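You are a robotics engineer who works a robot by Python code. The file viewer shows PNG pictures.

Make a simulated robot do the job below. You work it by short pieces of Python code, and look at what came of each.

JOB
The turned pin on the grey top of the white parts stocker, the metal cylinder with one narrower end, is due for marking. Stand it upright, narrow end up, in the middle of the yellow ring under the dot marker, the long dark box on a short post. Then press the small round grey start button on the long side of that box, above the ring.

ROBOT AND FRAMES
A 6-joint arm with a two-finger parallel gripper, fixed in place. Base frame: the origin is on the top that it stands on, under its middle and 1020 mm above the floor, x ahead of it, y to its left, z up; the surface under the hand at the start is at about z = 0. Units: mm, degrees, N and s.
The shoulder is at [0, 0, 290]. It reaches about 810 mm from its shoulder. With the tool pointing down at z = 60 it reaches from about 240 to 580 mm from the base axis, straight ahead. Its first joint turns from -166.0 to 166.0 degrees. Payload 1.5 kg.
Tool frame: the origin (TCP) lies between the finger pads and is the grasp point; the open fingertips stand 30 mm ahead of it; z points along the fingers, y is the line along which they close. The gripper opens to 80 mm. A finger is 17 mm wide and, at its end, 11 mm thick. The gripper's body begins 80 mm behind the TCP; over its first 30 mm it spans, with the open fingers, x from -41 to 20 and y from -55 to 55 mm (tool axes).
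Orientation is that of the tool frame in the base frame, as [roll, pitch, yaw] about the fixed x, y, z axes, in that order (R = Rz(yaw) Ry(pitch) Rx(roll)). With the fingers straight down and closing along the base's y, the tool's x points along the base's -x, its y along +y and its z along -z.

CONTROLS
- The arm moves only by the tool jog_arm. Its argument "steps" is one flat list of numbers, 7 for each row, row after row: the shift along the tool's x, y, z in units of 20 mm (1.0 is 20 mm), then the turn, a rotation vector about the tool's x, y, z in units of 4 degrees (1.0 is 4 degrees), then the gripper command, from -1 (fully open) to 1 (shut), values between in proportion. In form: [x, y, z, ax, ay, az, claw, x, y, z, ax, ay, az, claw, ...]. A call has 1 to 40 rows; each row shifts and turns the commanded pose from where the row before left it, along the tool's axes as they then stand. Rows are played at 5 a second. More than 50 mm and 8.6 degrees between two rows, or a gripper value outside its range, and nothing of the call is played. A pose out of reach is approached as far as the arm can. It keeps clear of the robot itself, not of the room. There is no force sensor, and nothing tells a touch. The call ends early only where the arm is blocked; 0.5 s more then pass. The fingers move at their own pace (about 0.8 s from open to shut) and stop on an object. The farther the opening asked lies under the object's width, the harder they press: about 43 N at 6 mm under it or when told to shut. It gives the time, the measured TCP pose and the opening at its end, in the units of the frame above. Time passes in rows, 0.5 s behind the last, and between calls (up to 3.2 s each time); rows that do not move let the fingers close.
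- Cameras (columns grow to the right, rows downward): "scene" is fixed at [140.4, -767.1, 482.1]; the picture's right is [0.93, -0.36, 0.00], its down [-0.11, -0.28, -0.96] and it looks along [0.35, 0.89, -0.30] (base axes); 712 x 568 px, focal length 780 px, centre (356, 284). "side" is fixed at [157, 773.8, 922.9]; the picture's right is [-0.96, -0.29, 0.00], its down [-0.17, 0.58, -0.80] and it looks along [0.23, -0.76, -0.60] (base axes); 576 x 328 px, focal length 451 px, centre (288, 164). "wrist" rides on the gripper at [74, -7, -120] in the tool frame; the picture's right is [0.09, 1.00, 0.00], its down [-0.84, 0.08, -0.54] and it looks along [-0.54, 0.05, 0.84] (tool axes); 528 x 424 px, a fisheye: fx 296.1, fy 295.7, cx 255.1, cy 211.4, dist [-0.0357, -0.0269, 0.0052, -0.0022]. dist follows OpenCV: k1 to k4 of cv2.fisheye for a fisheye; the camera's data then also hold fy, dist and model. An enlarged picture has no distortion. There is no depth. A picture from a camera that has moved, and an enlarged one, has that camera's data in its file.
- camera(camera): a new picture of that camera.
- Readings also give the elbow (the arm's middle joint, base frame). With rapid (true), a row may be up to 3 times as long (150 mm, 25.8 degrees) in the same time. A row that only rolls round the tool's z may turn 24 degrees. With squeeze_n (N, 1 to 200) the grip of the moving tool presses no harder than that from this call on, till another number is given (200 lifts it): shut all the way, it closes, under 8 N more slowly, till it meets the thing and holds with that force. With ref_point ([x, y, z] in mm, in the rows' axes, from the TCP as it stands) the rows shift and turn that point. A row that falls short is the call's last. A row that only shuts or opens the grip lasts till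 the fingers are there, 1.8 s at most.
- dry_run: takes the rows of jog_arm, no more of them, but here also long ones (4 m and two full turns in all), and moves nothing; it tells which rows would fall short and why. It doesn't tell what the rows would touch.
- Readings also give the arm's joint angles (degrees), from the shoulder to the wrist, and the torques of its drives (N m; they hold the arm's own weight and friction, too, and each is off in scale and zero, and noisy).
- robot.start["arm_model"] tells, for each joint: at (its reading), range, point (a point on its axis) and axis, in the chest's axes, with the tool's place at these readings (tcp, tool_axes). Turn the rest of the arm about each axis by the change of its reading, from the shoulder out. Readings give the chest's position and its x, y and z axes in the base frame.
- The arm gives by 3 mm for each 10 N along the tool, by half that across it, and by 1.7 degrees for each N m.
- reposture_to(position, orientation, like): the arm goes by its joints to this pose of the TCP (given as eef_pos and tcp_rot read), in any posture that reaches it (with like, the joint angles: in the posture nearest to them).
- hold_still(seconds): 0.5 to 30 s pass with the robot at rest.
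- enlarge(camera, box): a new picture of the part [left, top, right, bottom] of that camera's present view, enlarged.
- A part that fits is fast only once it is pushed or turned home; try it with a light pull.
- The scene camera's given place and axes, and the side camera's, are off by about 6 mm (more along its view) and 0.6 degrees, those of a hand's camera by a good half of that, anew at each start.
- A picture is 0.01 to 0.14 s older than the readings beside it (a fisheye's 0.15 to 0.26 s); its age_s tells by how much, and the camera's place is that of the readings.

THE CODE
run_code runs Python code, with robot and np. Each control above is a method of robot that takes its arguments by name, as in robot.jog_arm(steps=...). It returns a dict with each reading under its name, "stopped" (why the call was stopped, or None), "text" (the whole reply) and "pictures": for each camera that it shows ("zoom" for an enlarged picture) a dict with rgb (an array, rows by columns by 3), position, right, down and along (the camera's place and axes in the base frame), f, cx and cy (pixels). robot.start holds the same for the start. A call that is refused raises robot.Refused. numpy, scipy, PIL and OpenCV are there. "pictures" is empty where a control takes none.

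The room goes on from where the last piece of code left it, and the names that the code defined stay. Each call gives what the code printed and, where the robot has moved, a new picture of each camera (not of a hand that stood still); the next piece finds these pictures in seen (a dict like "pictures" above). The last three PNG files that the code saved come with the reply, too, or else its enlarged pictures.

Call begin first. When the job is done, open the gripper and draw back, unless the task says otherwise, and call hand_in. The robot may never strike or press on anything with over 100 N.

Request:
begin()

```text
The code runs in /workdir/runs/start0.
t: 0.0
eef_pos: [342.2, -241.9, 351.3]
tcp_rot: [-179.9, -0.1, 179.9]
width: 80.2
joint angles: [35.1, 21.5, 0.0, 70.8, -33.7, 106.3, -68.7]
joint torques: [0.35, -9.44, 0.68, -4.49, 0.06, 0.13, 0.14]
elbow: [111.2, -81.0, 559.8]
chest position: [0.8, -0.4, 290.5]
chest axes: [[1.0, -0.0004, 0.0], [0.0004, 1.0, 0.0], [0.0, 0.0, 1.0]]
at 0 s; pictures: scene, wrist, side
```

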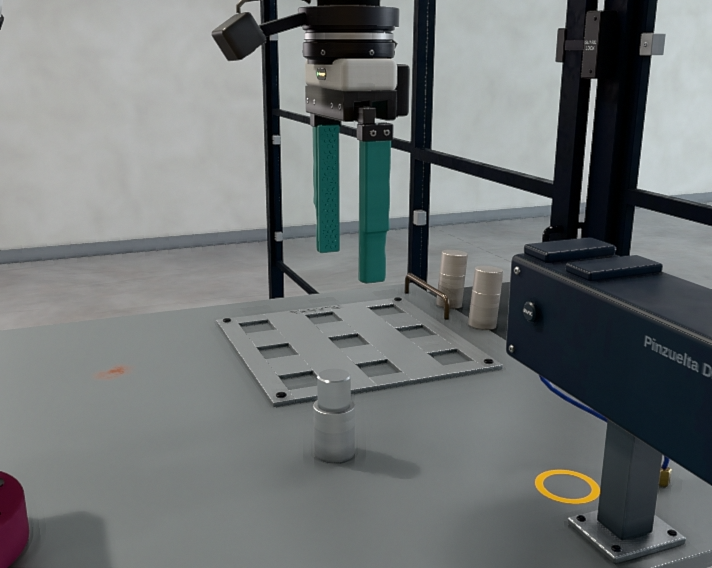

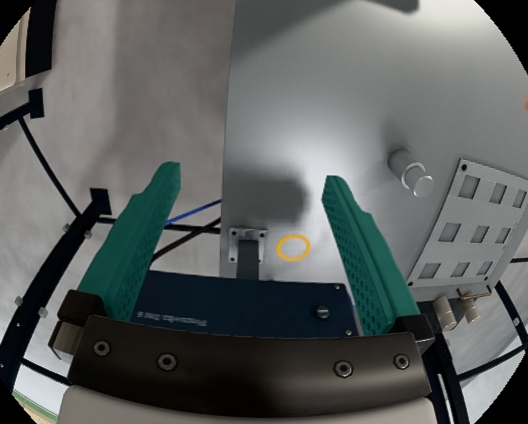

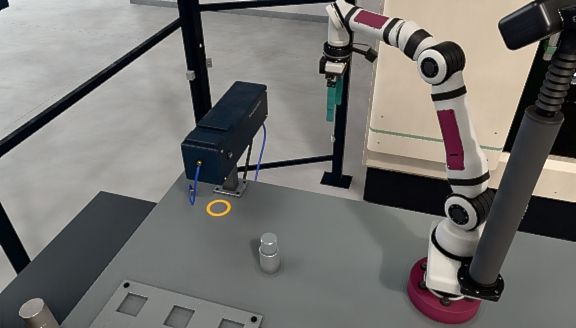

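```python
import pprint
s=robot.start
print({k:v for k,v in s.items() if k not in('pictures',)})
for k,p in s['pictures'].items():
    print(k,{a:b for a,b in p.items() if a!='rgb'},p['rgb'].shape)
r=robot.enlarge(camera='scene',box=[280,350,400,480])
r=robot.enlarge(camera='scene',box=[470,220,712,568])
r=robot.enlarge(camera='side',box=[160,70,310,290])
print(r['text'])
```

```text
{'stopped': None, 'text': 't: 0.0\neef_pos: [342.2, -241.9, 351.3]\ntcp_rot: [-179.9, -0.1, 179.9]\nwidth: 80.2\njoint angles: [35.1, 21.5, 0.0, 70.8, -33.7, 106.3, -68.7]\njoint torques: [0.35, -9.44, 0.68, -4.49, 0.06, 0.13, 0.14]\nelbow: [111.2, -81.0, 559.8]\nchest position: [0.8, -0.4, 290.5]\nchest axes: [[1.0, -0.0004, 0.0], [0.0004, 1.0, 0.0], [0.0, 0.0, 1.0]]', 't': 0.0, 'eef_pos': [342.2, -241.9, 351.3], 'tcp_rot': [-179.9, -0.1, 179.9], 'width': 80.2, 'joint angles': [35.1, 21.5, 0.0, 70.8, -33.7, 106.3, -68.7], 'joint torques': [0.35, -9.44, 0.68, -4.49, 0.06, 0.13, 0.14], 'elbow': [111.2, -81.0, 559.8], 'chest position': [0.8, -0.4, 290.5], 'chest axes': [[1.0, -0.0004, 0.0], [0.0004, 1.0, 0.0], [0.0, 0.0, 1.0]], 'arm_model': {'at': [35.13, 21.51, 0.0, 70.76, -33.68, 106.27, -68.73], 'range': [[-164.0, 164.0], [-84.0, 118.0], [0.0, 0.0], [2.0, 147.0], [-164.0, 164.0], [-164.0, 164.0], [-172.0, 172.0]], 'point': [[0.0, 0.0, -100.0], [0.0, 0.0, 0.0], [27.0, -19.0, 83.8], [112.8, -79.4, 268.1], [187.0, -131.6, 294.6], [342.6, -241.0, 287.0], [342.6, -241.0, 217.0]], 'axis': [[0.0, 0.0, -1.0], [0.5754, 0.8179, 0.0], [0.0, 0.0, 0.0], [0.5754, 0.8179, 0.0], [0.8172, -0.5749, -0.0397], [0.8078, 0.3128, -0.4996], [0.0006, 0.0002, -1.0]], 'slides': [False, False, False, False, False, False, False], 'tcp': [342.7, -241.0, 62.0], 'tool_axes': [[-1.0, 0.0018, -0.0006], [0.0018, 1.0, 0.0002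], [0.0006, 0.0002, -1.0]]}}
scene {'position': array([ 140.4, -767.1,  482.1]), 'right': array([ 0.9319, -0.3626,  0.    ]), 'down': array([-0.1071, -0.2752, -0.9554]), 'along': array([ 0.3465,  0.8904, -0.2953]), 'f': 780.3, 'cx': 356.0, 'cy': 284.0, 'age_s': 0.094} (568, 712, 3)
wrist {'position': array([ 268.8, -247.4,  474. ]), 'right': array([-8.90e-02,  9.96e-01, -8.00e-04]), 'down': array([0.8364, 0.0751, 0.5429]), 'along': array([ 0.5408,  0.0477, -0.8398]), 'f': 296.1, 'cx': 255.1, 'cy': 211.4, 'fy': 295.7, 'dist': array([-0.0357, -0.0269,  0.0052, -0.0022]), 'model': 'fisheye', 'age_s': 0.182} (424, 528, 3)
side {'position': array([157. , 773.8, 922.9]), 'right': array([-0.9572, -0.2893,  0.    ]), 'down': array([-0.1741,  0.5759, -0.7987]), 'along': array([ 0.2311, -0.7646, -0.6017]), 'f': 450.6, 'cx': 288.0, 'cy': 164.0, 'age_s': 0.036} (328, 576, 3)
1.49 times; it has an f, cx and cy of its own
at 0 s; pictures: 002_zoom.png, 003_zoom.png, 004_zoom.png
```

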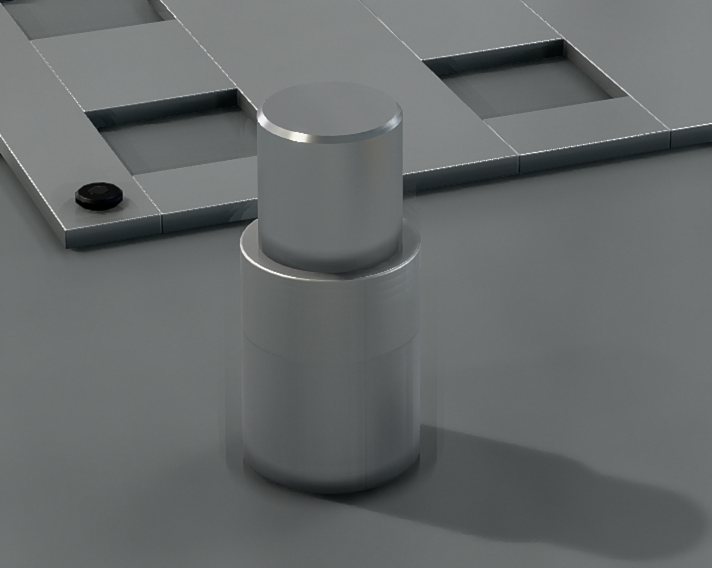

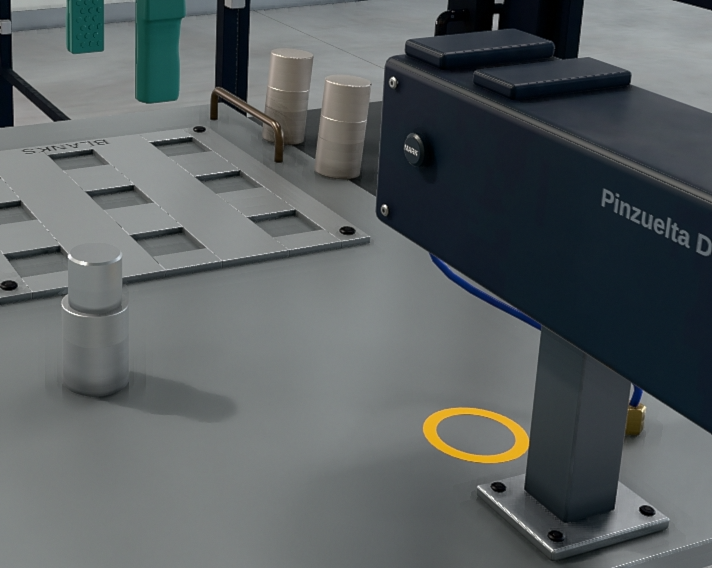

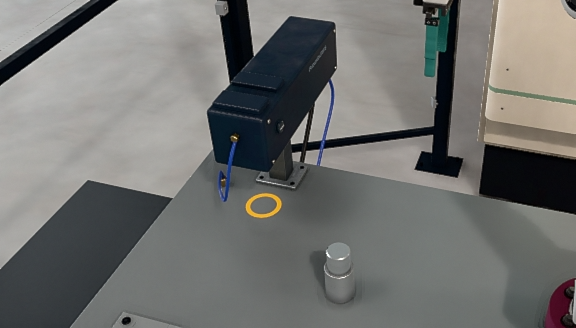

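```python
import cv2
from PIL import Image
from scipy.spatial.transform import Rotation as Rot
np.set_printoptions(precision=2,suppress=True)
def ray(c,u,v):
    if c.get('model')=='fisheye':
        K=np.array([[c['f'],0,c['cx']],[0,c['fy'],c['cy']],[0,0,1]])
        x,y=cv2.fisheye.undistortPoints(np.array([[[u,v]]],float),K,np.array(c['dist']))[0,0]
    else:
        x=(u-c['cx'])/c['f'];y=(v-c['cy'])/c.get('fy',c['f'])
    d=x*np.array(c['right'])+y*np.array(c['down'])+np.array(c['along'])
    return np.array(c['position'],float),d/np.linalg.norm(d)
def proj(c,P):
    q=np.array(P,float)-c['position']
    x,y,z=q@c['right'],q@c['down'],q@c['along']
    if c.get('model')=='fisheye':
        r=np.hypot(x,y);th=np.arctan2(r,z);k=c['dist']
        td=th*(1+k[0]*th**2+k[1]*th**4+k[2]*th**6+k[3]*th**8)
        return np.array([c['cx']+c['f']*td*x/r,c['cy']+c['fy']*td*y/r])
    return np.array([c['cx']+c['f']*x/z,c['cy']+c.get('fy',c['f'])*y/z])
def onz(c,u,v,z=0):
    o,d=ray(c,u,v);return o+d*(z-o[2])/d[2]
def tri(obs):
    A=np.zeros((3,3));b=np.zeros(3);rs=[ray(*o) for o in obs]
    for o,d in rs:
        M=np.eye(3)-np.outer(d,d);A+=M;b+=M@o
    P=np.linalg.solve(A,b)
    return P,[round(float(np.linalg.norm(np.cross(P-o,d))),1) for o,d in rs]
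S0=robot.start['pictures']
sc,wr,sd=S0['scene'],S0['wrist'],S0['side']
print('ring',tri([(sc,567,486),(wr,293.5,247.5),(sd,218.5,207.5)]),onz(sc,567,486),onz(wr,293.5,247.5),onz(sd,218.5,207.5))
print('pintop',tri([(sc,334,375),(wr,423,186),(sd,268,238)]))
print('button',tri([(sc,529,311),(wr,323,313),(sd,229,155)]))
print('box corner top front',tri([(sc,513,257),(wr,352,337),(sd,220,151)]))
Z={}
for n,cam,box in [('ringS','scene',[515,445,635,541]),('btnS','scene',[485,245,605,365]),('mk','side',[170,120,280,230])]:
    Z[n]=robot.enlarge(camera=cam,box=box)['pictures']['zoom']
    print({a:b for a,b in Z[n].items() if a!='rgb'})
```

```text
ring (array([ 649.31, -130.16,    2.12]), [3.8, 5.5, 2.0]) [ 647.5  -126.43    0.  ] [ 656.7  -132.29    0.  ] [ 649.08 -129.49    0.  ]
pintop (array([430.54,  39.01, 104.11]), [4.3, 4.2, 0.5])
button (array([ 591.18, -118.17,  217.41]), [5.1, 6.2, 1.8])
box corner top front (array([594.96, -77.5 , 260.79]), [5.4, 7.6, 4.6])
{'position': array([ 140.4, -767.1,  482.1]), 'right': array([ 0.93, -0.36,  0.  ]), 'down': array([-0.11, -0.28, -0.96]), 'along': array([ 0.35,  0.89, -0.3 ]), 'f': 4616.7, 'cx': -939.8, 'cy': -952.6, 'age_s': 0.094}
{'position': array([ 140.4, -767.1,  482.1]), 'right': array([ 0.93, -0.36,  0.  ]), 'down': array([-0.11, -0.28, -0.96]), 'along': array([ 0.35,  0.89, -0.3 ]), 'f': 3693.3, 'cx': -538.6, 'cy': 184.6, 'age_s': 0.094}
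{'position': array([157. , 773.8, 922.9]), 'right': array([-0.96, -0.29,  0.  ]), 'down': array([-0.17,  0.58, -0.8 ]), 'along': array([ 0.23, -0.76, -0.6 ]), 'f': 1343.6, 'cx': 475.9, 'cy': 131.2, 'age_s': 0.036}
at 0 s; pictures: 005_zoom.png, 006_zoom.png, 007_zoom.png
```

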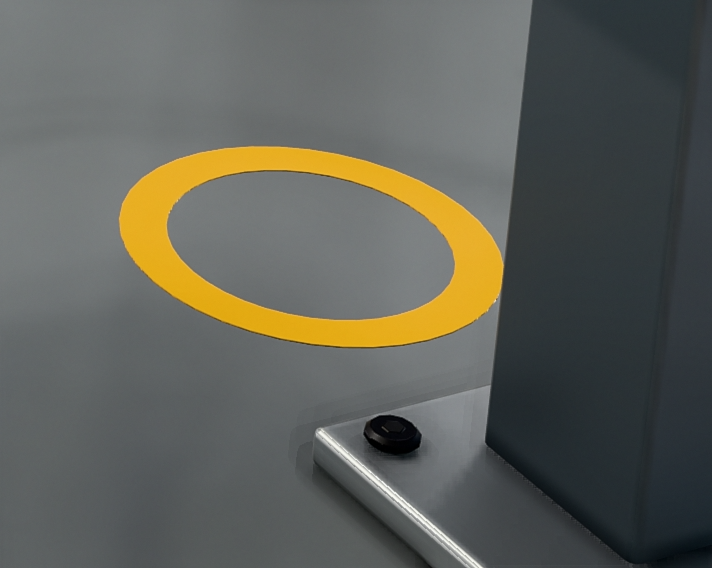

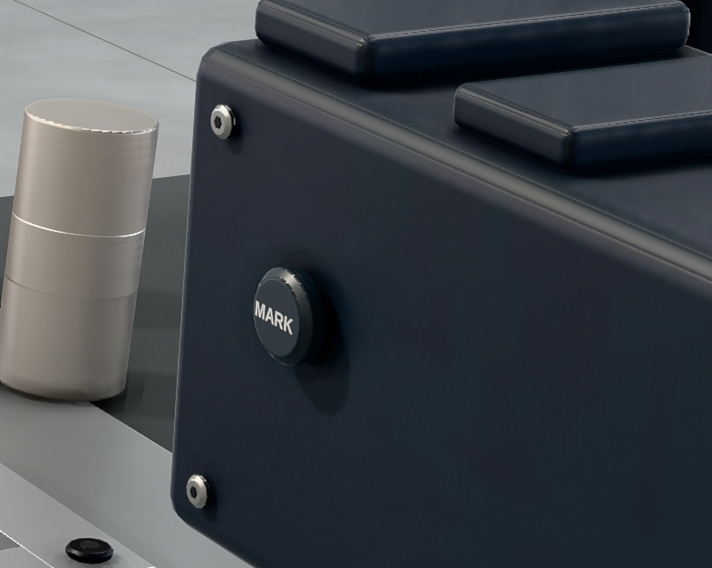

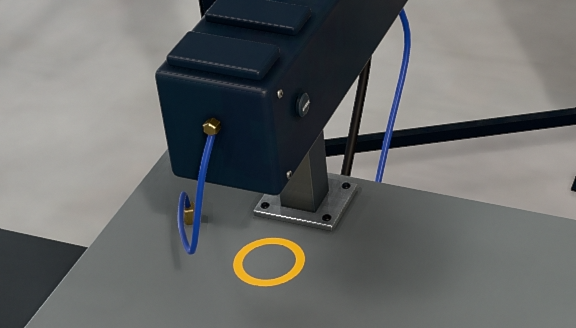

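```python
am=robot.start['arm_model']
CH=np.array([0,0,290.])
def fk(q,full=False):
    T=np.eye(4);pts=[]
    for i in range(7):
        a=np.array(am['axis'][i]);p=np.array(am['point'][i])
        pts.append((T@np.r_[p,1])[:3]+CH)
        if np.linalg.norm(a)<.5: continue
        R=Rot.from_rotvec(a/np.linalg.norm(a)*np.radians(q[i]-am['at'][i])).as_matrix()
        M=np.eye(4);M[:3,:3]=R;M[:3,3]=p-R@p;T=T@M
    P=(T@np.r_[am['tcp'],1])[:3]+CH;R=T[:3,:3]@np.array(am['tool_axes']).T
    return (P,R,np.array(pts)) if full else (P,R)
from scipy.optimize import least_squares
rng_=np.array(am['range']);idx=[0,1,3,4,5,6]
def ik(P,R,q0):
    def f(x):
        q=np.zeros(7);q[idx]=x;p,r=fk(q)
        return np.r_[p-P,200*Rot.from_matrix(r@R.T).as_rotvec()]
    s=least_squares(f,np.clip(np.array(q0)[idx],rng_[idx,0]+.01,rng_[idx,1]-.01),bounds=(rng_[idx,0],rng_[idx,1]))
    q=np.zeros(7);q[idx]=s.x;return q,np.linalg.norm(s.fun)
def allik(P,R,n=25):
    out=[];g=np.random.default_rng(0)
    for i in range(n):
        q0=g.uniform(rng_[:,0],rng_[:,1]+1e-6);q0[0]=-np.degrees(np.arctan2(P[1],P[0]));q0[1]=40;q0[3]=90
        q,e=ik(P,R,q0)
        if e<.5 and not any(np.abs(q-o).max()<2 for o in out): out.append(q)
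    return out
def Rt(yaw,t,camup=False):
    y,t=np.radians([yaw,t]);z=np.array([np.cos(y)*np.cos(t),np.sin(y)*np.cos(t),-np.sin(t)])
    Y=np.array([-np.sin(y),np.cos(y),0.])
    if camup:Y=-Y
    return np.c_[np.cross(Y,z),Y,z]
for cu,t in[(False,30),(True,20)]:
  for P,yaw in[((430,39,45),5),((430,39,45),-20),((380,35,80),5),((650,-130,45),0),((650,-130,45),-11),((560,-120,217),0)]:
    print(cu,t,P,yaw)
    for q in allik(np.array(P,float),Rt(yaw,t,cu),12): print('    ',q.round(0),fk(q,True)[2][4:].round(0).tolist())
def zc(n,u,v): return (Z[n],u,v)
print('screw top',tri([zc('btnS',221,121),zc('mk',280,93.5)]))
print('screw bot',tri([zc('btnS',196,491),zc('mk',289.5,174.5)]))
print('btn',tri([zc('btnS',275,317),zc('mk',306,105)]))
print('ring',tri([zc('ringS',311,245),zc('mk',269,261.5)]))
Z['hand']=robot.enlarge(camera='scene',box=[190,0,430,190])['pictures']['zoom']
Z['hand2']=robot.enlarge(camera='side',box=[300,0,420,130])['pictures']['zoom']
```

```text
False 30 (430, 39, 45) 5
     [ -5.  55.   0. 136. 156.  85. 156.] [[273.0, 26.0, 344.0], [236.0, 22.0, 157.0], [296.0, 27.0, 122.0]]
     [ -5.  55.   0. 136.  25. -85.  25.] [[273.0, 26.0, 344.0], [236.0, 22.0, 157.0], [296.0, 27.0, 122.0]]
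False 30 (430, 39, 45) -20
     [ -23.   55.    0.  130. -160.   75.  163.] [[262.0, 112.0, 347.0], [247.0, 106.0, 157.0], [304.0, 85.0, 122.0]]
     [-23.  55.   0. 130.  62. -75.  25.] [[262.0, 112.0, 347.0], [247.0, 106.0, 157.0], [304.0, 85.0, 122.0]]
False 30 (380, 35, 80) 5
False 30 (650, -130, 45) 0
     [ 16.  69.   0.  77. -22. -32.  28.] [[352.0, -100.0, 315.0], [455.0, -130.0, 157.0], [516.0, -130.0, 122.0]]
     [  16.   69.    0.   77.  141.   32. -169.] [[352.0, -100.0, 315.0], [455.0, -130.0, 157.0], [516.0, -130.0, 122.0]]
False 30 (650, -130, 45) -11
     [ 11.  68.   0.  79.   7. -31.   8.] [[356.0, -72.0, 317.0], [459.0, -93.0, 157.0], [518.0, -104.0, 122.0]]
False 30 (560, -120, 217) 0
     [ 18.  32.   0. 109. -32. -29.  35.] [[251.0, -83.0, 477.0], [365.0, -120.0, 329.0], [426.0, -120.0, 294.0]]
     [  18.   32.    0.  109.  133.   29. -160.] [[251.0, -83.0, 477.0], [365.0, -120.0, 330.0], [426.0, -120.0, 294.0]]
True 20 (430, 39, 45) 5
     [ -5.  64.   0. 135. 146. 108. -34.] [[280.0, 26.0, 302.0], [219.0, 21.0, 122.0], [285.0, 26.0, 98.0]]
     [  -5.   64.    0.  135.   35. -108. -145.] [[280.0, 26.0, 302.0], [219.0, 21.0, 122.0], [285.0, 26.0, 98.0]]
True 20 (430, 39, 45) -20
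     [ -26.   62.    0.  128. -164.   93.  -20.] [[263.0, 127.0, 309.0], [231.0, 112.0, 122.0], [293.0, 89.0, 98.0]]
     [ -26.   62.    0.  128.   71.  -93. -144.] [[263.0, 127.0, 309.0], [231.0, 111.0, 122.0], [293.0, 89.0, 98.0]]
True 20 (380, 35, 80) 5
True 20 (650, -130, 45) 0
     [ 17.  72.   0.  78. 144.  50.  -1.] [[350.0, -104.0, 288.0], [439.0, -130.0, 122.0], [504.0, -130.0, 98.0]]
     [  17.   72.    0.   78.  -10.  -50. -155.] [[350.0, -104.0, 288.0], [439.0, -130.0, 122.0], [504.0, -130.0, 98.0]]
True 20 (650, -130, 45) -11
     [  11.   72.    0.   80.   12.  -49. -167.] [[355.0, -72.0, 290.0], [442.0, -90.0, 122.0], [507.0, -102.0, 98.0]]
True 20 (560, -120, 217) 0
     [ 19.  35.   0. 113. 140.  48.   2.] [[255.0, -88.0, 457.0], [349.0, -120.0, 294.0], [414.0, -120.0, 270.0]]
     [  19.   35.    0.  113.  -15.  -48. -153.] [[255.0, -88.0, 457.0], [349.0, -120.0, 294.0], [414.0, -120.0, 270.0]]
screw top (array([591.8 , -82.6 , 250.21]), [1.1, 1.1])
screw bot (array([591.14, -82.94, 160.53]), [1.1, 1.1])
btn (array([ 585.37, -117.84,  215.31]), [0.8, 0.8])
ring (array([ 647.51, -127.8 ,    0.6 ]), [0.5, 0.5])
at 0 s; pictures: 008_zoom.png, 009_zoom.png
```

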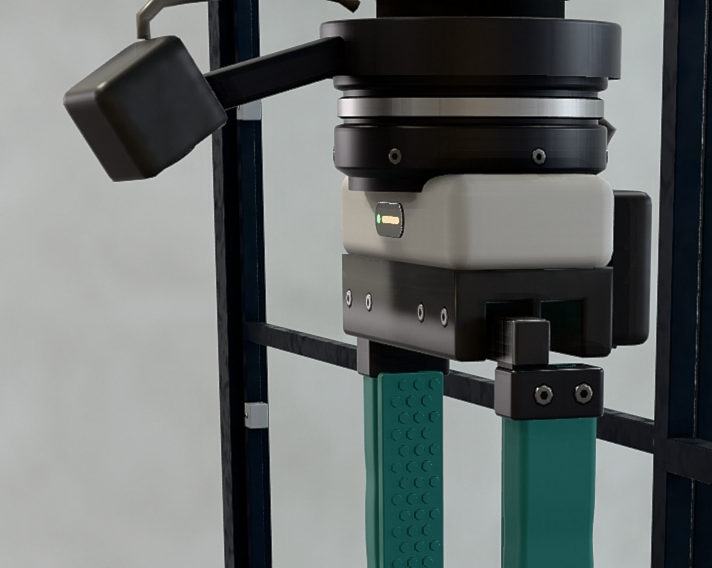

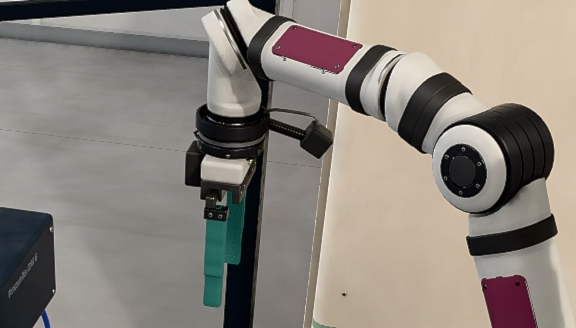

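```python
def ony(c,u,v,y):
    o,d=ray(c,u,v);return o+d*(y-o[1])/d[1]
for uv in [(63,100),(115,180),(160,175),(228,115),(178,36),(650,190),(648,345),(620,25),(322,25)]:
    print(uv,ony(Z['hand'],*uv,-246)-[342.2,-241.9,351.3])
last=dict(robot.start)
GRIP=-1.
def pose(r=None):
    r=r or last
    return np.array(r['eef_pos'],float),Rot.from_euler('xyz',r['tcp_rot'],degrees=True).as_matrix()
def rows_for(P0,R0,wps,step=20,astep=4,grip=None):
    g=GRIP if grip is None else grip
    rows=[]
    for P1,R1 in wps:
        P1=np.array(P1,float)
        if R1 is None:R1=R0
        rv=Rot.from_matrix(R0.T@R1).as_rotvec()
        n=int(max(1,np.ceil(np.linalg.norm(P1-P0)/step),np.ceil(np.degrees(np.linalg.norm(rv))/astep)))
        R=R0
        for i in range(n):
            rows.append(list(R.T@(P1-P0)/n/20)+list(np.degrees(rv)/n/4)+[g])
            R=R@Rot.from_rotvec(rv/n).as_matrix()
        P0,R0=P1,R1
    return rows
def show(r):
    print({k:r.get(k) for k in('t','eef_pos','tcp_rot','width','joint angles','joint torques','stopped')})
def play(rows,**kw):
    global last
    for i in range(0,len(rows),40):
        r=robot.jog_arm(steps=[float(x) for row in rows[i:i+40] for x in row],**kw);last=r
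        if r['stopped']: print(r['text']);break
    show(last);return last
def go(wps,step=20,astep=4,dry=False,frm=None,**kw):
    P0,R0=frm or pose()
    rows=rows_for(P0,R0,wps,step,astep)
    if dry:
        print(len(rows),robot.dry_run(steps=[float(x) for row in rows[:40] for x in row])['text']);return
    return play(rows,**kw)
W=[((380,-160,250),Rt(0,75)),((470,-130,90),Rt(0,52))]
go(W,dry=True)
q=np.array(last['joint angles'])
for P,R in W:
    q,e=ik(np.array(P,float),R,q);print(q,e)
```

```text
(63, 100) [-98.2   -4.1  136.36]
(115, 180) [-87.69  -4.1  119.72]
(160, 175) [-77.61  -4.1  120.7 ]
(228, 115) [-61.75  -4.1  133.34]
(178, 36) [-72.37  -4.1  149.71]
(650, 190) [ 41.32  -4.1  116.44]
(648, 345) [41.59 -4.1  80.13]
(620, 25) [ 32.82  -4.1  153.48]
(322, 25) [-39.62  -4.1  152.43]
17 every row is in reach
[ 26.44  13.47   0.   105.09  -6.13  56.38 -46.59] 1.9879215445785503e-13
[  21.41   38.15    0.    116.49  123.89   19.36 -152.04] 4.251610810753171e-12
at 0 s; pictures: scene, wrist, side
```

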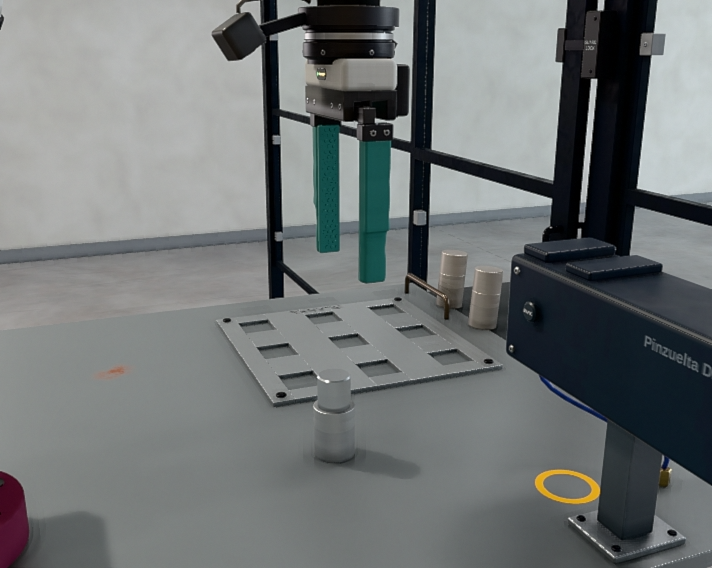

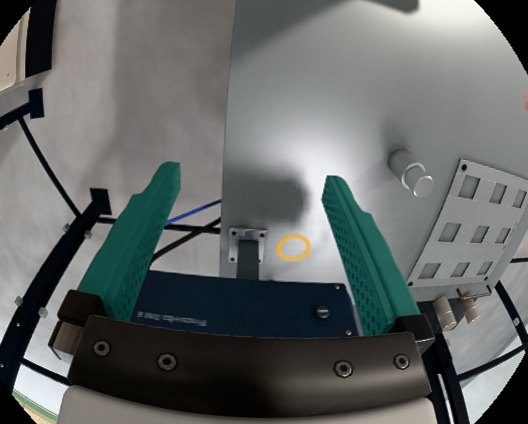

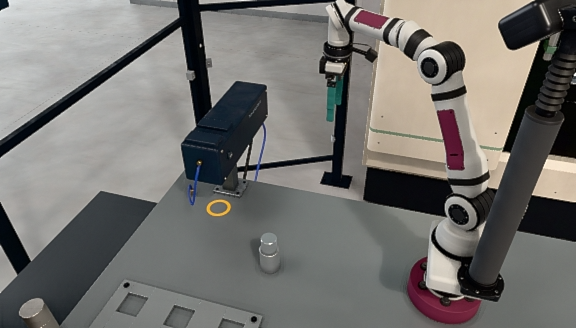

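```python
def trace(wps,frm=None,q=None,every=2):
    P0,R0=frm or pose();q=np.array(last['joint angles']) if q is None else q
    for P1,R1 in wps:
        P1=np.array(P1,float);R1=R0 if R1 is None else R1
        rv=Rot.from_matrix(R0.T@R1).as_rotvec()
        n=int(max(1,np.ceil(np.linalg.norm(P1-P0)/20),np.ceil(np.degrees(np.linalg.norm(rv))/4)))
        for i in range(1,n+1):
            P=P0+(P1-P0)*i/n;R=R0@Rot.from_rotvec(rv*i/n).as_matrix()
            q,e=ik(P,R,q)
            if i%every==0 or i==n: print(P.round(0),q.round(0),round(e,1))
        P0,R0=P1,R1
    return q
W=[((400,-220,250),Rt(15,80)),((480,-190,70),Rt(20,50))]
trace(W)
print()
W2=[((400,-160,250),Rt(-30,80)),((490,-90,70),Rt(-35,50))]
trace(W2)
```

```text
[ 361. -235.  318.] [ 34.  22.   0.  77. -26.  94. -68.] 0.0
[ 381. -227.  284.] [ 33.  23.   0.  82. -19.  83. -69.] 0.0
[ 400. -220.  250.] [ 32.  26.   0.  86. -12.  73. -71.] 0.0
[ 416. -214.  214.] [ 33.  28.   0.  92.  -0.  60. -74.] 0.0
[ 432. -208.  178.] [ 34.  31.   0.  96.  13.  49. -81.] 0.0
[ 448. -202.  142.] [ 34.  36.   0.  99.  31.  40. -95.] 0.0
[ 464. -196.  106.] [  35.   42.    0.  100.   51.   36. -114.] 0.0
[ 480. -190.   70.] [  35.   49.    0.   99.   71.   37. -136.] 0.0

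[ 357. -221.  326.] [ 32.  20.   0.  79. -28.  95. -53.] 0.0
[ 371. -201.  301.] [ 29.  19.   0.  86. -24.  84. -38.] 0.0
[ 386. -180.  275.] [ 25.  18.   0.  92. -21.  74. -23.] 0.0
[ 400. -160.  250.] [ 21.  19.   0.  96. -19.  64.  -7.] 0.0
[ 416. -147.  217.] [ 18.  20.   0. 103. -18.  49.   4.] 0.0
[ 433. -135.  185.] [ 14.  23.   0. 108. -22.  35.  19.] 0.0
[ 449. -122.  152.] [ 10.  27.   0. 111. -37.  23.  44.] 0.0
[ 465. -109.  119.] [  7.  33.   0. 113. -75.  17.  89.] 0.0
[482. -96.  86.] [   3.   40.    0.  113. -112.   22.  128.] 0.0
[490. -90.  70.] [   1.   44.    0.  112. -123.   27.  138.] 0.0
at 0 s; pictures: none, as the robot has not moved
```

```python
r=go(W[:1]);V1=robot.camera(camera='wrist')['pictures']['wrist']
r=go(W[1:]);V2=robot.camera(camera='wrist')['pictures']['wrist']
Image.fromarray(V1['rgb']).save('v1.png')
```

```text
{'t': 1.7, 'eef_pos': [399.8, -220.2, 251.1], 'tcp_rot': [179.8, 10.1, -164.9], 'width': 80.2, 'joint angles': [32.4, 25.9, 0.0, 85.6, -11.8, 73.1, -71.5], 'joint torques': [0.57, -10.47, 0.42, -4.55, 0.23, 0.0, 0.1], 'stopped': None}
{'t': 4.4, 'eef_pos': [483.3, -189.3, 70.1], 'tcp_rot': [-179.6, 40.2, -159.9], 'width': 80.2, 'joint angles': [34.6, 49.1, 0.0, 99.0, 71.5, 37.2, -136.1], 'joint torques': [0.7, -11.65, 0.61, -3.39, 0.18, 0.58, 0.23], 'stopped': None}
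at 4 s; pictures: scene, wrist, side, v1.png
```

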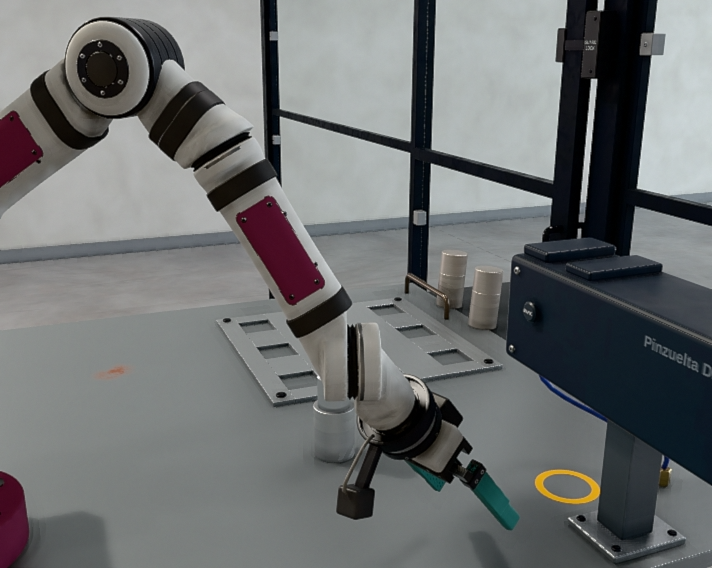

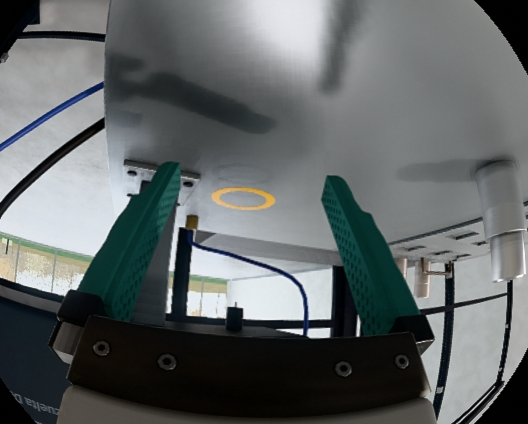

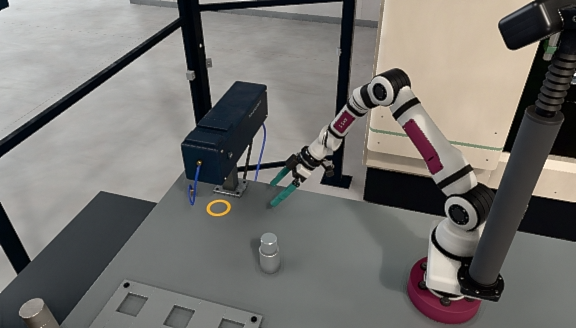

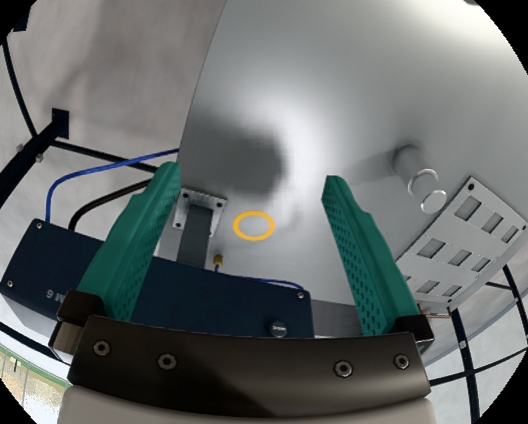

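```python
Z['sty']=robot.enlarge(camera='wrist',box=[170,170,310,345])['pictures']['zoom']
Z['pinW']=robot.enlarge(camera='wrist',box=[440,140,528,300])['pictures']['zoom']
Z['sty2']=robot.enlarge(camera='wrist',box=[205,290,265,340])['pictures']['zoom']
print({a:b for a,b in Z['sty'].items() if a!='rgb'})
print({a:b for a,b in V2.items() if a!='rgb'})
```

```text
{'position': array([ 356.7, -241.4,  114.7]), 'right': array([-0.41,  0.91, -0.06]), 'down': array([0.24, 0.18, 0.95]), 'along': array([ 0.88,  0.37, -0.29]), 'f': 807.4, 'cx': 311.9, 'cy': 117.3, 'age_s': 0.173}
{'position': array([ 356.7, -241.4,  114.7]), 'right': array([-0.41,  0.91, -0.06]), 'down': array([0.24, 0.18, 0.95]), 'along': array([ 0.88,  0.37, -0.29]), 'f': 296.1, 'cx': 255.1, 'cy': 211.4, 'fy': 295.7, 'dist': array([-0.04, -0.03,  0.01, -0.  ]), 'model': 'fisheye', 'age_s': 0.173}
at 4 s; pictures: 017_zoom.png, 018_zoom.png, 019_zoom.png
```

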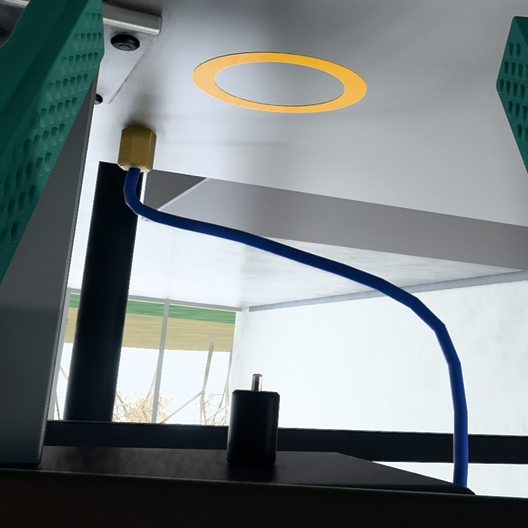

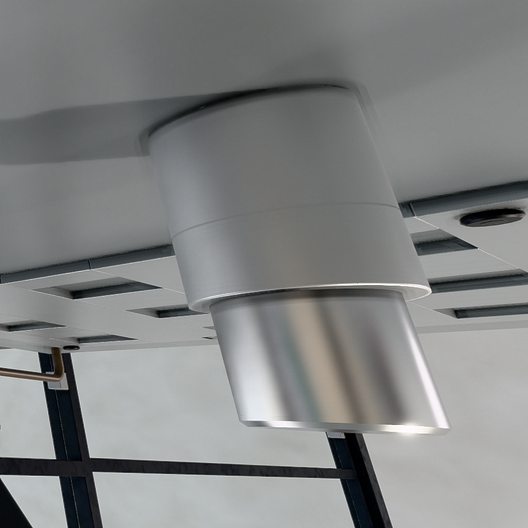

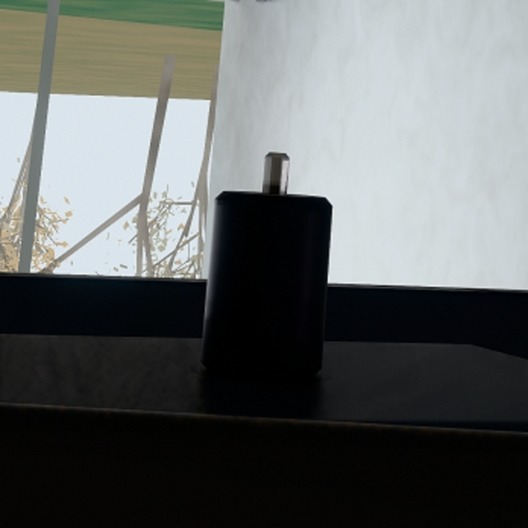

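```python
def onvert(c,u,v,xy):
    o,d=ray(c,u,v);t=((np.array(xy)-o[:2])@d[:2])/(d[:2]@d[:2]);return o+t*d
def ringfit(c,z=0.5,roi=None):
    im=c['rgb'].astype(float)
    m=((im[...,0]-im[...,2])>70)&(im[...,0]>150)&(im[...,1]>100)
    if roi is not None:
        mm=np.zeros_like(m);mm[roi[1]:roi[3],roi[0]:roi[2]]=1;m&=mm
    cs,h=cv2.findContours(m.astype(np.uint8),cv2.RETR_CCOMP,cv2.CHAIN_APPROX_NONE)
    cs=sorted(cs,key=len,reverse=True)[:2];out=[]
    for k in cs:
        P=np.array([onz(c,u,v,z)[:2] for u,v in k[:,0].astype(float)])
        s=least_squares(lambda x:np.linalg.norm(P-x[:2],axis=1)-x[2],[*P.mean(0),30],loss='soft_l1')
        out.append((s.x.round(1),round(float(np.std(s.fun)),2)))
    return out
print('ring sty',ringfit(Z['sty'],roi=[180,30,390,130]))
print('ring scene',ringfit(Z['ringS']))
print('ring side',ringfit(Z['mk'],roi=[220,225,320,300]))
print('ring V1',ringfit(V1,roi=[220,200,290,250]))
print('ring wr',ringfit(wr,roi=[270,225,320,270]))
print('ring tri',tri([(V1,253.5,225.7),(wr,293.5,247.5),(Z['sty'],280,82)]))
rc=(649,-129)
print('tip',onvert(Z['sty2'],277,152,rc),'holder',onvert(Z['sty2'],275,193,rc),'root',onvert(Z['sty2'],263,372,rc))
print('pin top',tri([(V1,434,201),(wr,423,186),(Z['pinW'],345,428)]))
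pc=(431,39)
print('pin top',onvert(Z['pinW'],345,428,pc),'shoulder',onvert(Z['pinW'],310,299,pc),'base',onvert(Z['pinW'],250,112,pc))
print(np.linalg.norm(onvert(Z['pinW'],189,306,pc)-onvert(Z['pinW'],431,291,pc)))
Z['pinS']=robot.enlarge(camera='side',box=[240,225,300,285])['pictures']['zoom']
```

```text
ring sty [(array([ 663.3, -127.9,   37. ]), 0.37), (array([ 663.7, -128.3,   28.5]), 0.33)]
ring scene [(array([ 647.1, -127.1,   35.5]), 0.19), (array([ 647.1, -127.1,   26.7]), 0.13)]
ring side [(array([ 648.7, -128.8,   35.7]), 0.38), (array([ 648.7, -129. ,   27. ]), 0.36)]
ring V1 [(array([ 656.6, -131.8,   35.8]), 0.6), (array([ 656.5, -131.6,   27.2]), 0.69)]
ring wr [(array([ 656.8, -133.3,   35.6]), 0.7), (array([ 656.5, -133. ,   27.5]), 0.66)]
ring tri (array([ 653.93, -132.32,    2.78]), [0.1, 0.8, 0.8])
tip [ 650.33 -132.59  118.25] holder [ 650.26 -132.41  124.12] root [ 650.15 -132.09  149.03]
pin top (array([431.19,  34.86, 106.9 ]), [0.6, 1.9, 1.7])
pin top [430.54  39.12 106.53] shoulder [429.62  39.36  67.07] base [430.06  39.25  -0.77]
49.63518551399532
at 4 s; pictures: 020_zoom.png
```

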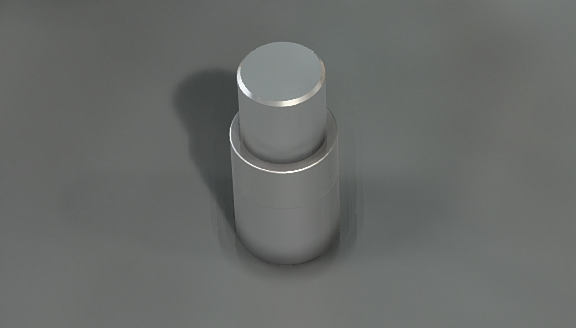

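```python
def rollz(R,a): return R@Rot.from_euler('z',a,degrees=True).as_matrix()
Ra=Rt(20,45)
Pa=(470,-170,170)
for sgn in(1,):
    W=[(Pa,Ra),(Pa,rollz(Ra,sgn*90)),(Pa,rollz(Ra,sgn*180)),((470,-130,170),Rt(0,20,True)),((420,40,190),Rt(-20,20,True)),((385,55,130),Rt(-20,20,True)),((385,55,70),Rt(-20,20,True)),((431,38,52),Rt(-20,20,True))]
    trace(W,every=4)
# post and plate
print('post base corner',onz(Z['ringS'],487,441,8),onz(Z['ringS'],636,562,8),'plate',onz(Z['ringS'],315,430,8))
```

```text
[ 474. -176.  137.] [  35.   38.    0.  105.   68.   41. -132.] 0.0
[ 470. -170.  170.] [  35.   33.    0.  107.   65.   43. -129.] 0.0
[ 470. -170.  170.] [  35.   33.    0.  107.   65.   43. -114.] 0.0
[ 470. -170.  170.] [ 35.  33.   0. 107.  65.  43. -98.] 0.0
[ 470. -170.  170.] [ 35.  33.   0. 107.  65.  43. -82.] 0.0
[ 470. -170.  170.] [ 35.  33.   0. 107.  65.  43. -67.] 0.0
[ 470. -170.  170.] [ 35.  33.   0. 107.  65.  43. -51.] 0.0
[ 470. -170.  170.] [ 35.  33.   0. 107.  65.  43. -39.] 0.0
[ 470. -170.  170.] [ 35.  33.   0. 107.  65.  43. -24.] 0.0
[ 470. -170.  170.] [ 35.  33.   0. 107.  65.  43.  -8.] 0.0
[ 470. -170.  170.] [ 35.  33.   0. 107.  65.  43.   8.] 0.0
[ 470. -170.  170.] [ 35.  33.   0. 107.  65.  43.  23.] 0.0
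[ 470. -170.  170.] [ 35.  33.   0. 107.  65.  43.  39.] 0.0
[ 470. -170.  170.] [ 35.  33.   0. 107.  65.  43.  51.] 0.0
[ 470. -150.  170.] [ 33.  32.   0. 122. 108.  47.  13.] 0.0
[ 470. -130.  170.] [ 27.  36.   0. 132. 131.  70. -13.] 0.0
[448. -54. 179.] [  5.  31.   0. 143. 163.  76. -22.] 0.0
[426.  21. 188.] [ -7.  37.   0. 147. 164.  95. -24.] 49.5
[420.  40. 190.] [-10.  39.   0. 147. 164. 101. -25.] 63.2
[385.  55. 130.] [-19.  56.   0. 147. 164. 121. -28.] 57.5
[385.  55.  70.] [-20.  65.   0. 143. 164. 123. -26.] 49.1
[431.  38.  52.] [-14.  66.   0. 134. 164. 113. -26.] 45.0
post base corner [ 629.51 -202.38    8.  ] [ 630.63 -240.34    8.  ] plate [ 603.32 -188.62    8.  ]
at 4 s; pictures: none, as the robot has not moved
```

```python
q0=np.array([35,33,0,107,65,43,51.])
for yw in (5,):
    Rg=Rt(yw,20,True)
    W=[((490,-130,170),Rt(10,20,True)),((450,38,160),Rg),((431,38,130),Rg),((431,38,52),Rg),((431,38,75),Rg),((540,-130,75),Rt(0,20,True)),((540,-130,57),None),((652,-130,57),None)]
    trace(W,frm=(np.array(Pa,float),rollz(Ra,180)),q=q0,every=2)
```

```text
[ 476. -159.  170.] [ 34.  33.   0. 113.  85.  45.  32.] 0.0
[ 481. -147.  170.] [ 33.  35.   0. 118. 100.  51.  15.] 0.0
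[ 487. -136.  170.] [ 32.  37.   0. 121. 111.  61.   1.] 0.0
[ 490. -130.  170.] [ 31.  39.   0. 123. 115.  67.  -4.] 0.0
[481. -93. 168.] [ 25.  37.   0. 129. 124.  69. -11.] 0.0
[472. -55. 166.] [ 18.  36.   0. 135. 132.  73. -16.] 0.0
[463. -18. 163.] [ 10.  36.   0. 139. 142.  76. -20.] 0.0
[454.  19. 161.] [  0.  36.   0. 141. 152.  79. -22.] 0.0
[450.  38. 160.] [ -5.  36.   0. 142. 157.  80. -23.] 0.0
[431.  38. 130.] [ -5.  43.   0. 144. 153.  92. -28.] 0.0
[431.  38.  91.] [ -5.  53.   0. 141. 149. 101. -31.] 0.0
[431.  38.  52.] [ -5.  62.   0. 136. 146. 107. -34.] 0.0
[431.  38.  75.] [ -5.  57.   0. 139. 148. 103. -32.] 0.0
[451.   7.  75.] [  2.  56.   0. 135. 145.  98. -31.] 0.0
[471. -23.  75.] [  8.  56.   0. 131. 142.  92. -29.] 0.0
[490. -54.  75.] [ 13.  56.   0. 126. 141.  85. -25.] 0.0
[510. -84.  75.] [ 17.  57.   0. 120. 139.  79. -22.] 0.0
[ 530. -115.   75.] [ 20.  58.   0. 114. 138.  73. -17.] 0.0
[ 540. -130.   75.] [ 22.  58.   0. 111. 137.  71. -15.] 0.0
[ 540. -130.   57.] [ 22.  62.   0. 109. 137.  72. -16.] 0.0
[ 577. -130.   57.] [ 20.  64.   0. 100. 140.  65. -11.] 0.0
[ 615. -130.   57.] [ 18.  67.   0.  90. 142.  57.  -6.] 0.0
[ 652. -130.   57.] [ 16.  71.   0.  79. 144.  48.  -0.] 0.0
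at 4 s; pictures: none, as the robot has not moved
```

```python
Pa=(465,-170,180)
go([(Pa,Ra)])
rows=[[0,0,0,0,0,3,GRIP]]*15
play(rows)
go([((480,-130,175),Rt(10,20,True))])
V3=robot.camera(camera='wrist')['pictures']['wrist']
```

```text
{'t': 6.0, 'eef_pos': [462.4, -169.7, 181.5], 'tcp_rot': [179.7, 44.8, -160.2], 'width': 80.2, 'joint angles': [35.6, 30.9, 0.0, 108.0, 62.8, 43.3, -127.3], 'joint torques': [0.66, -10.23, 0.6, -4.2, 0.48, 0.47, 0.13], 'stopped': None}
{'t': 9.4, 'eef_pos': [462.8, -170.3, 179.0], 'tcp_rot': [-179.7, -44.9, 19.5], 'width': 80.2, 'joint angles': [35.5, 31.0, 0.0, 108.2, 63.5, 43.0, 52.3], 'joint torques': [0.2, -10.62, 0.65, -4.15, 0.4, 0.49, 0.11], 'stopped': None}
{'t': 11.1, 'eef_pos': [481.1, -129.4, 175.7], 'tcp_rot': [179.6, -69.8, 10.7], 'width': 80.2, 'joint angles': [31.5, 37.3, 0.0, 125.0, 113.7, 67.0, -4.6], 'joint torques': [0.81, -9.68, 0.54, -3.26, 0.2, 0.95, 0.16], 'stopped': None}
at 11 s; pictures: scene, wrist, side
```

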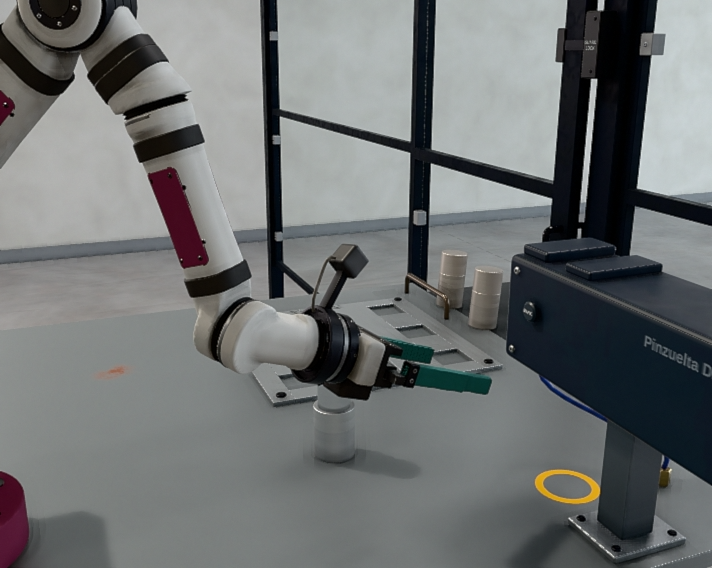

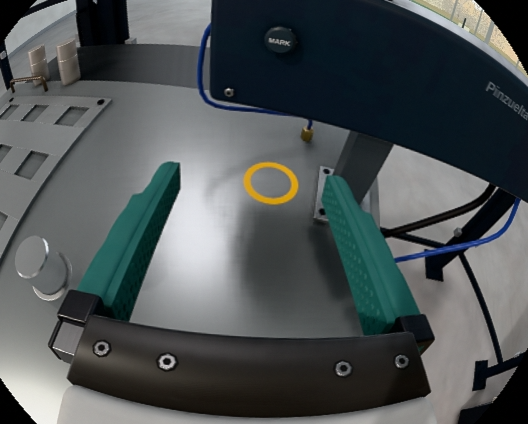

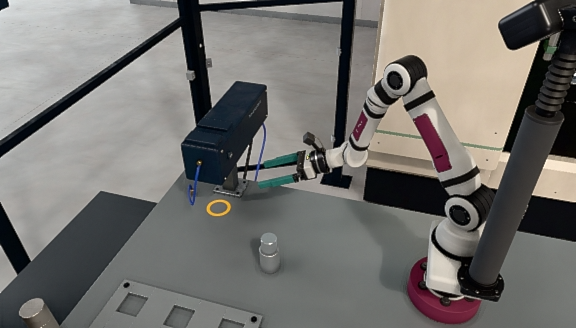

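```python
Z['btn3']=robot.enlarge(camera='wrist',box=[215,10,325,110])['pictures']['zoom']
Z['ring3']=robot.enlarge(camera='wrist',box=[230,150,315,220])['pictures']['zoom']
print(ringfit(Z['ring3']))
Rg=Rt(5,20,True)
go([((450,37,165),Rg)])
V4=robot.camera(camera='wrist')['pictures']['wrist']
```

```text
[(array([ 661.8, -129.5,   37.2]), 0.39), (array([ 661.7, -129.5,   27.9]), 0.31)]
{'t': 13.3, 'eef_pos': [448.9, 36.7, 164.4], 'tcp_rot': [180.0, -70.0, 5.0], 'width': 80.2, 'joint angles': [-4.6, 34.5, 0.0, 142.6, 157.1, 79.4, -22.6], 'joint torques': [0.62, -8.97, 0.65, -1.87, 0.06, 0.88, 0.09], 'stopped': None}
at 13 s; pictures: scene, wrist, side, 026_zoom.png, 027_zoom.png
```

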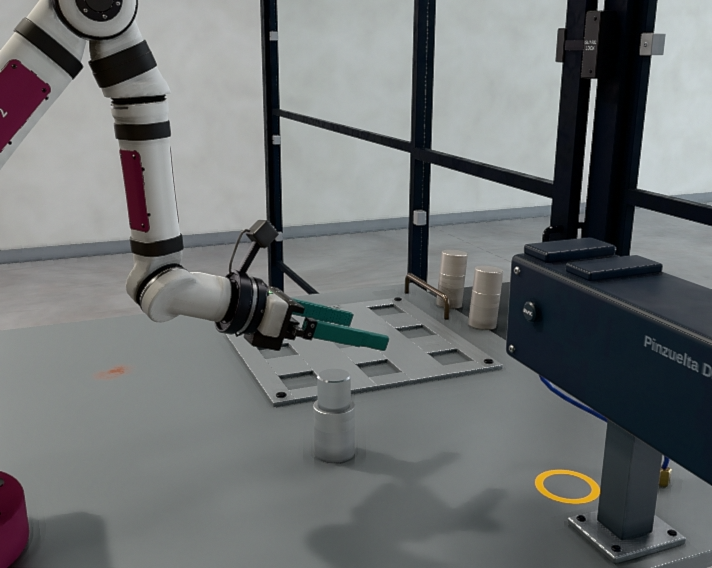

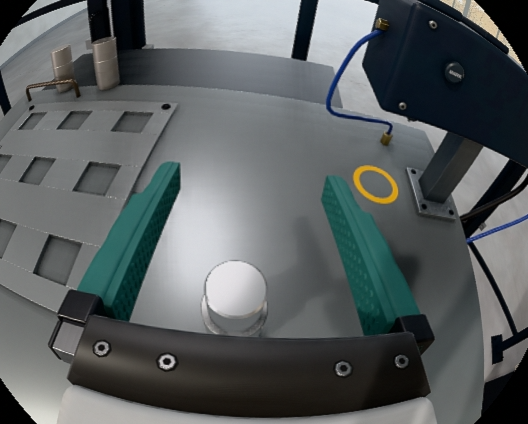

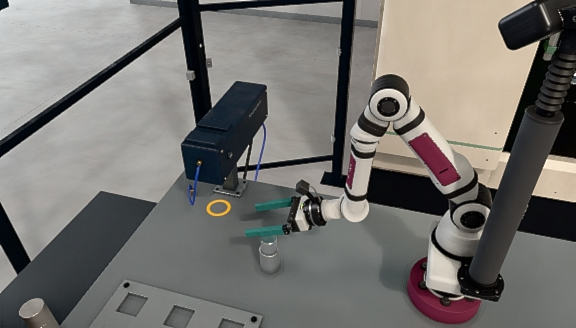

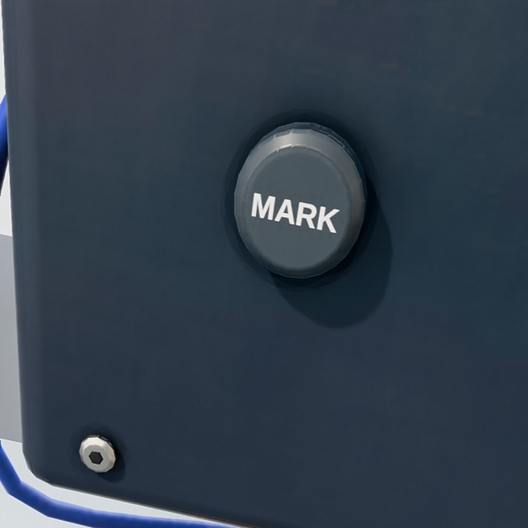

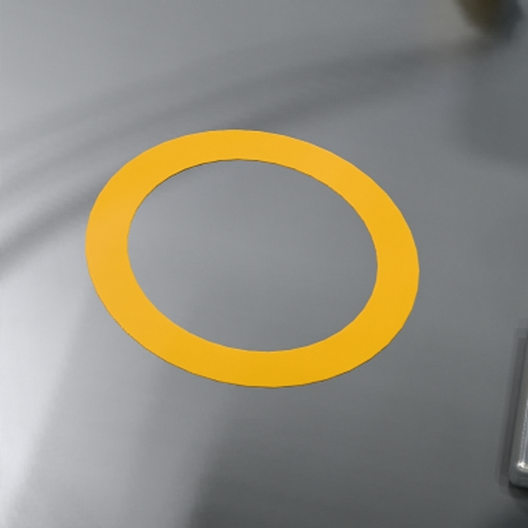

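```python
P4=pose()
Z['pin4']=robot.enlarge(camera='wrist',box=[185,245,285,345])['pictures']['zoom']
Z['mk4']=robot.enlarge(camera='wrist',box=[340,10,480,230])['pictures']['zoom']
Z['pinSc']=robot.enlarge(camera='scene',box=[270,290,420,470])['pictures']['zoom']
```

```text
at 13 s; pictures: 031_zoom.png, 032_zoom.png, 033_zoom.png
```

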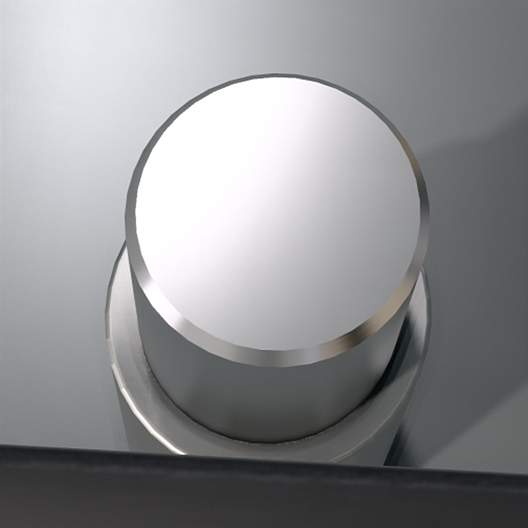

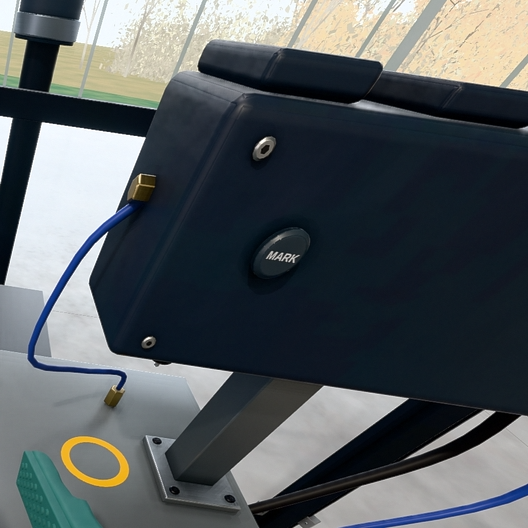

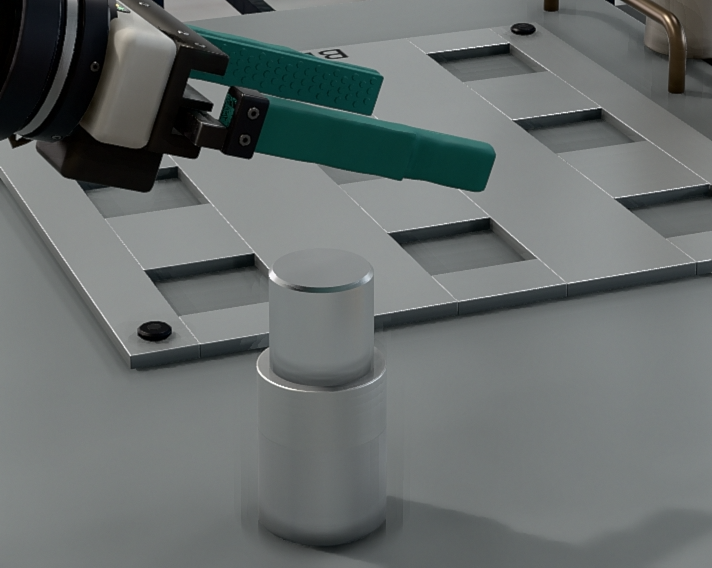

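```python
Z['fL']=robot.enlarge(camera='wrist',box=[135,150,205,220])['pictures']['zoom']
Z['fR']=robot.enlarge(camera='wrist',box=[305,160,375,230])['pictures']['zoom']
Z['fSd']=robot.enlarge(camera='side',box=[205,185,305,250])['pictures']['zoom']
P,R=pose()
for n,sy in(('fL',-1),('fR',1)):
    for sx in(1,-1): print(n,sx,proj(Z[n],P+R@[sx*8.5,sy*40.1,30]),proj(Z['pinSc'],P+R@[sx*8.5,sy*40.1,30]),proj(Z['fSd'],P+R@[sx*8.5,sy*40.1,30]))
```

```text
fL 1 [381.76  85.6 ] [406.47  74.97] [230.21 219.47]
fL -1 [389.98 269.51] [393.16 115.55] [244.11 245.44]
fR 1 [149.37  92.95] [505.2  140.54] [275.9 105.9]
fR -1 [106.24 269.46] [490.62 184.06] [288.67 131.3 ]
at 13 s; pictures: 034_zoom.png, 035_zoom.png, 036_zoom.png
```

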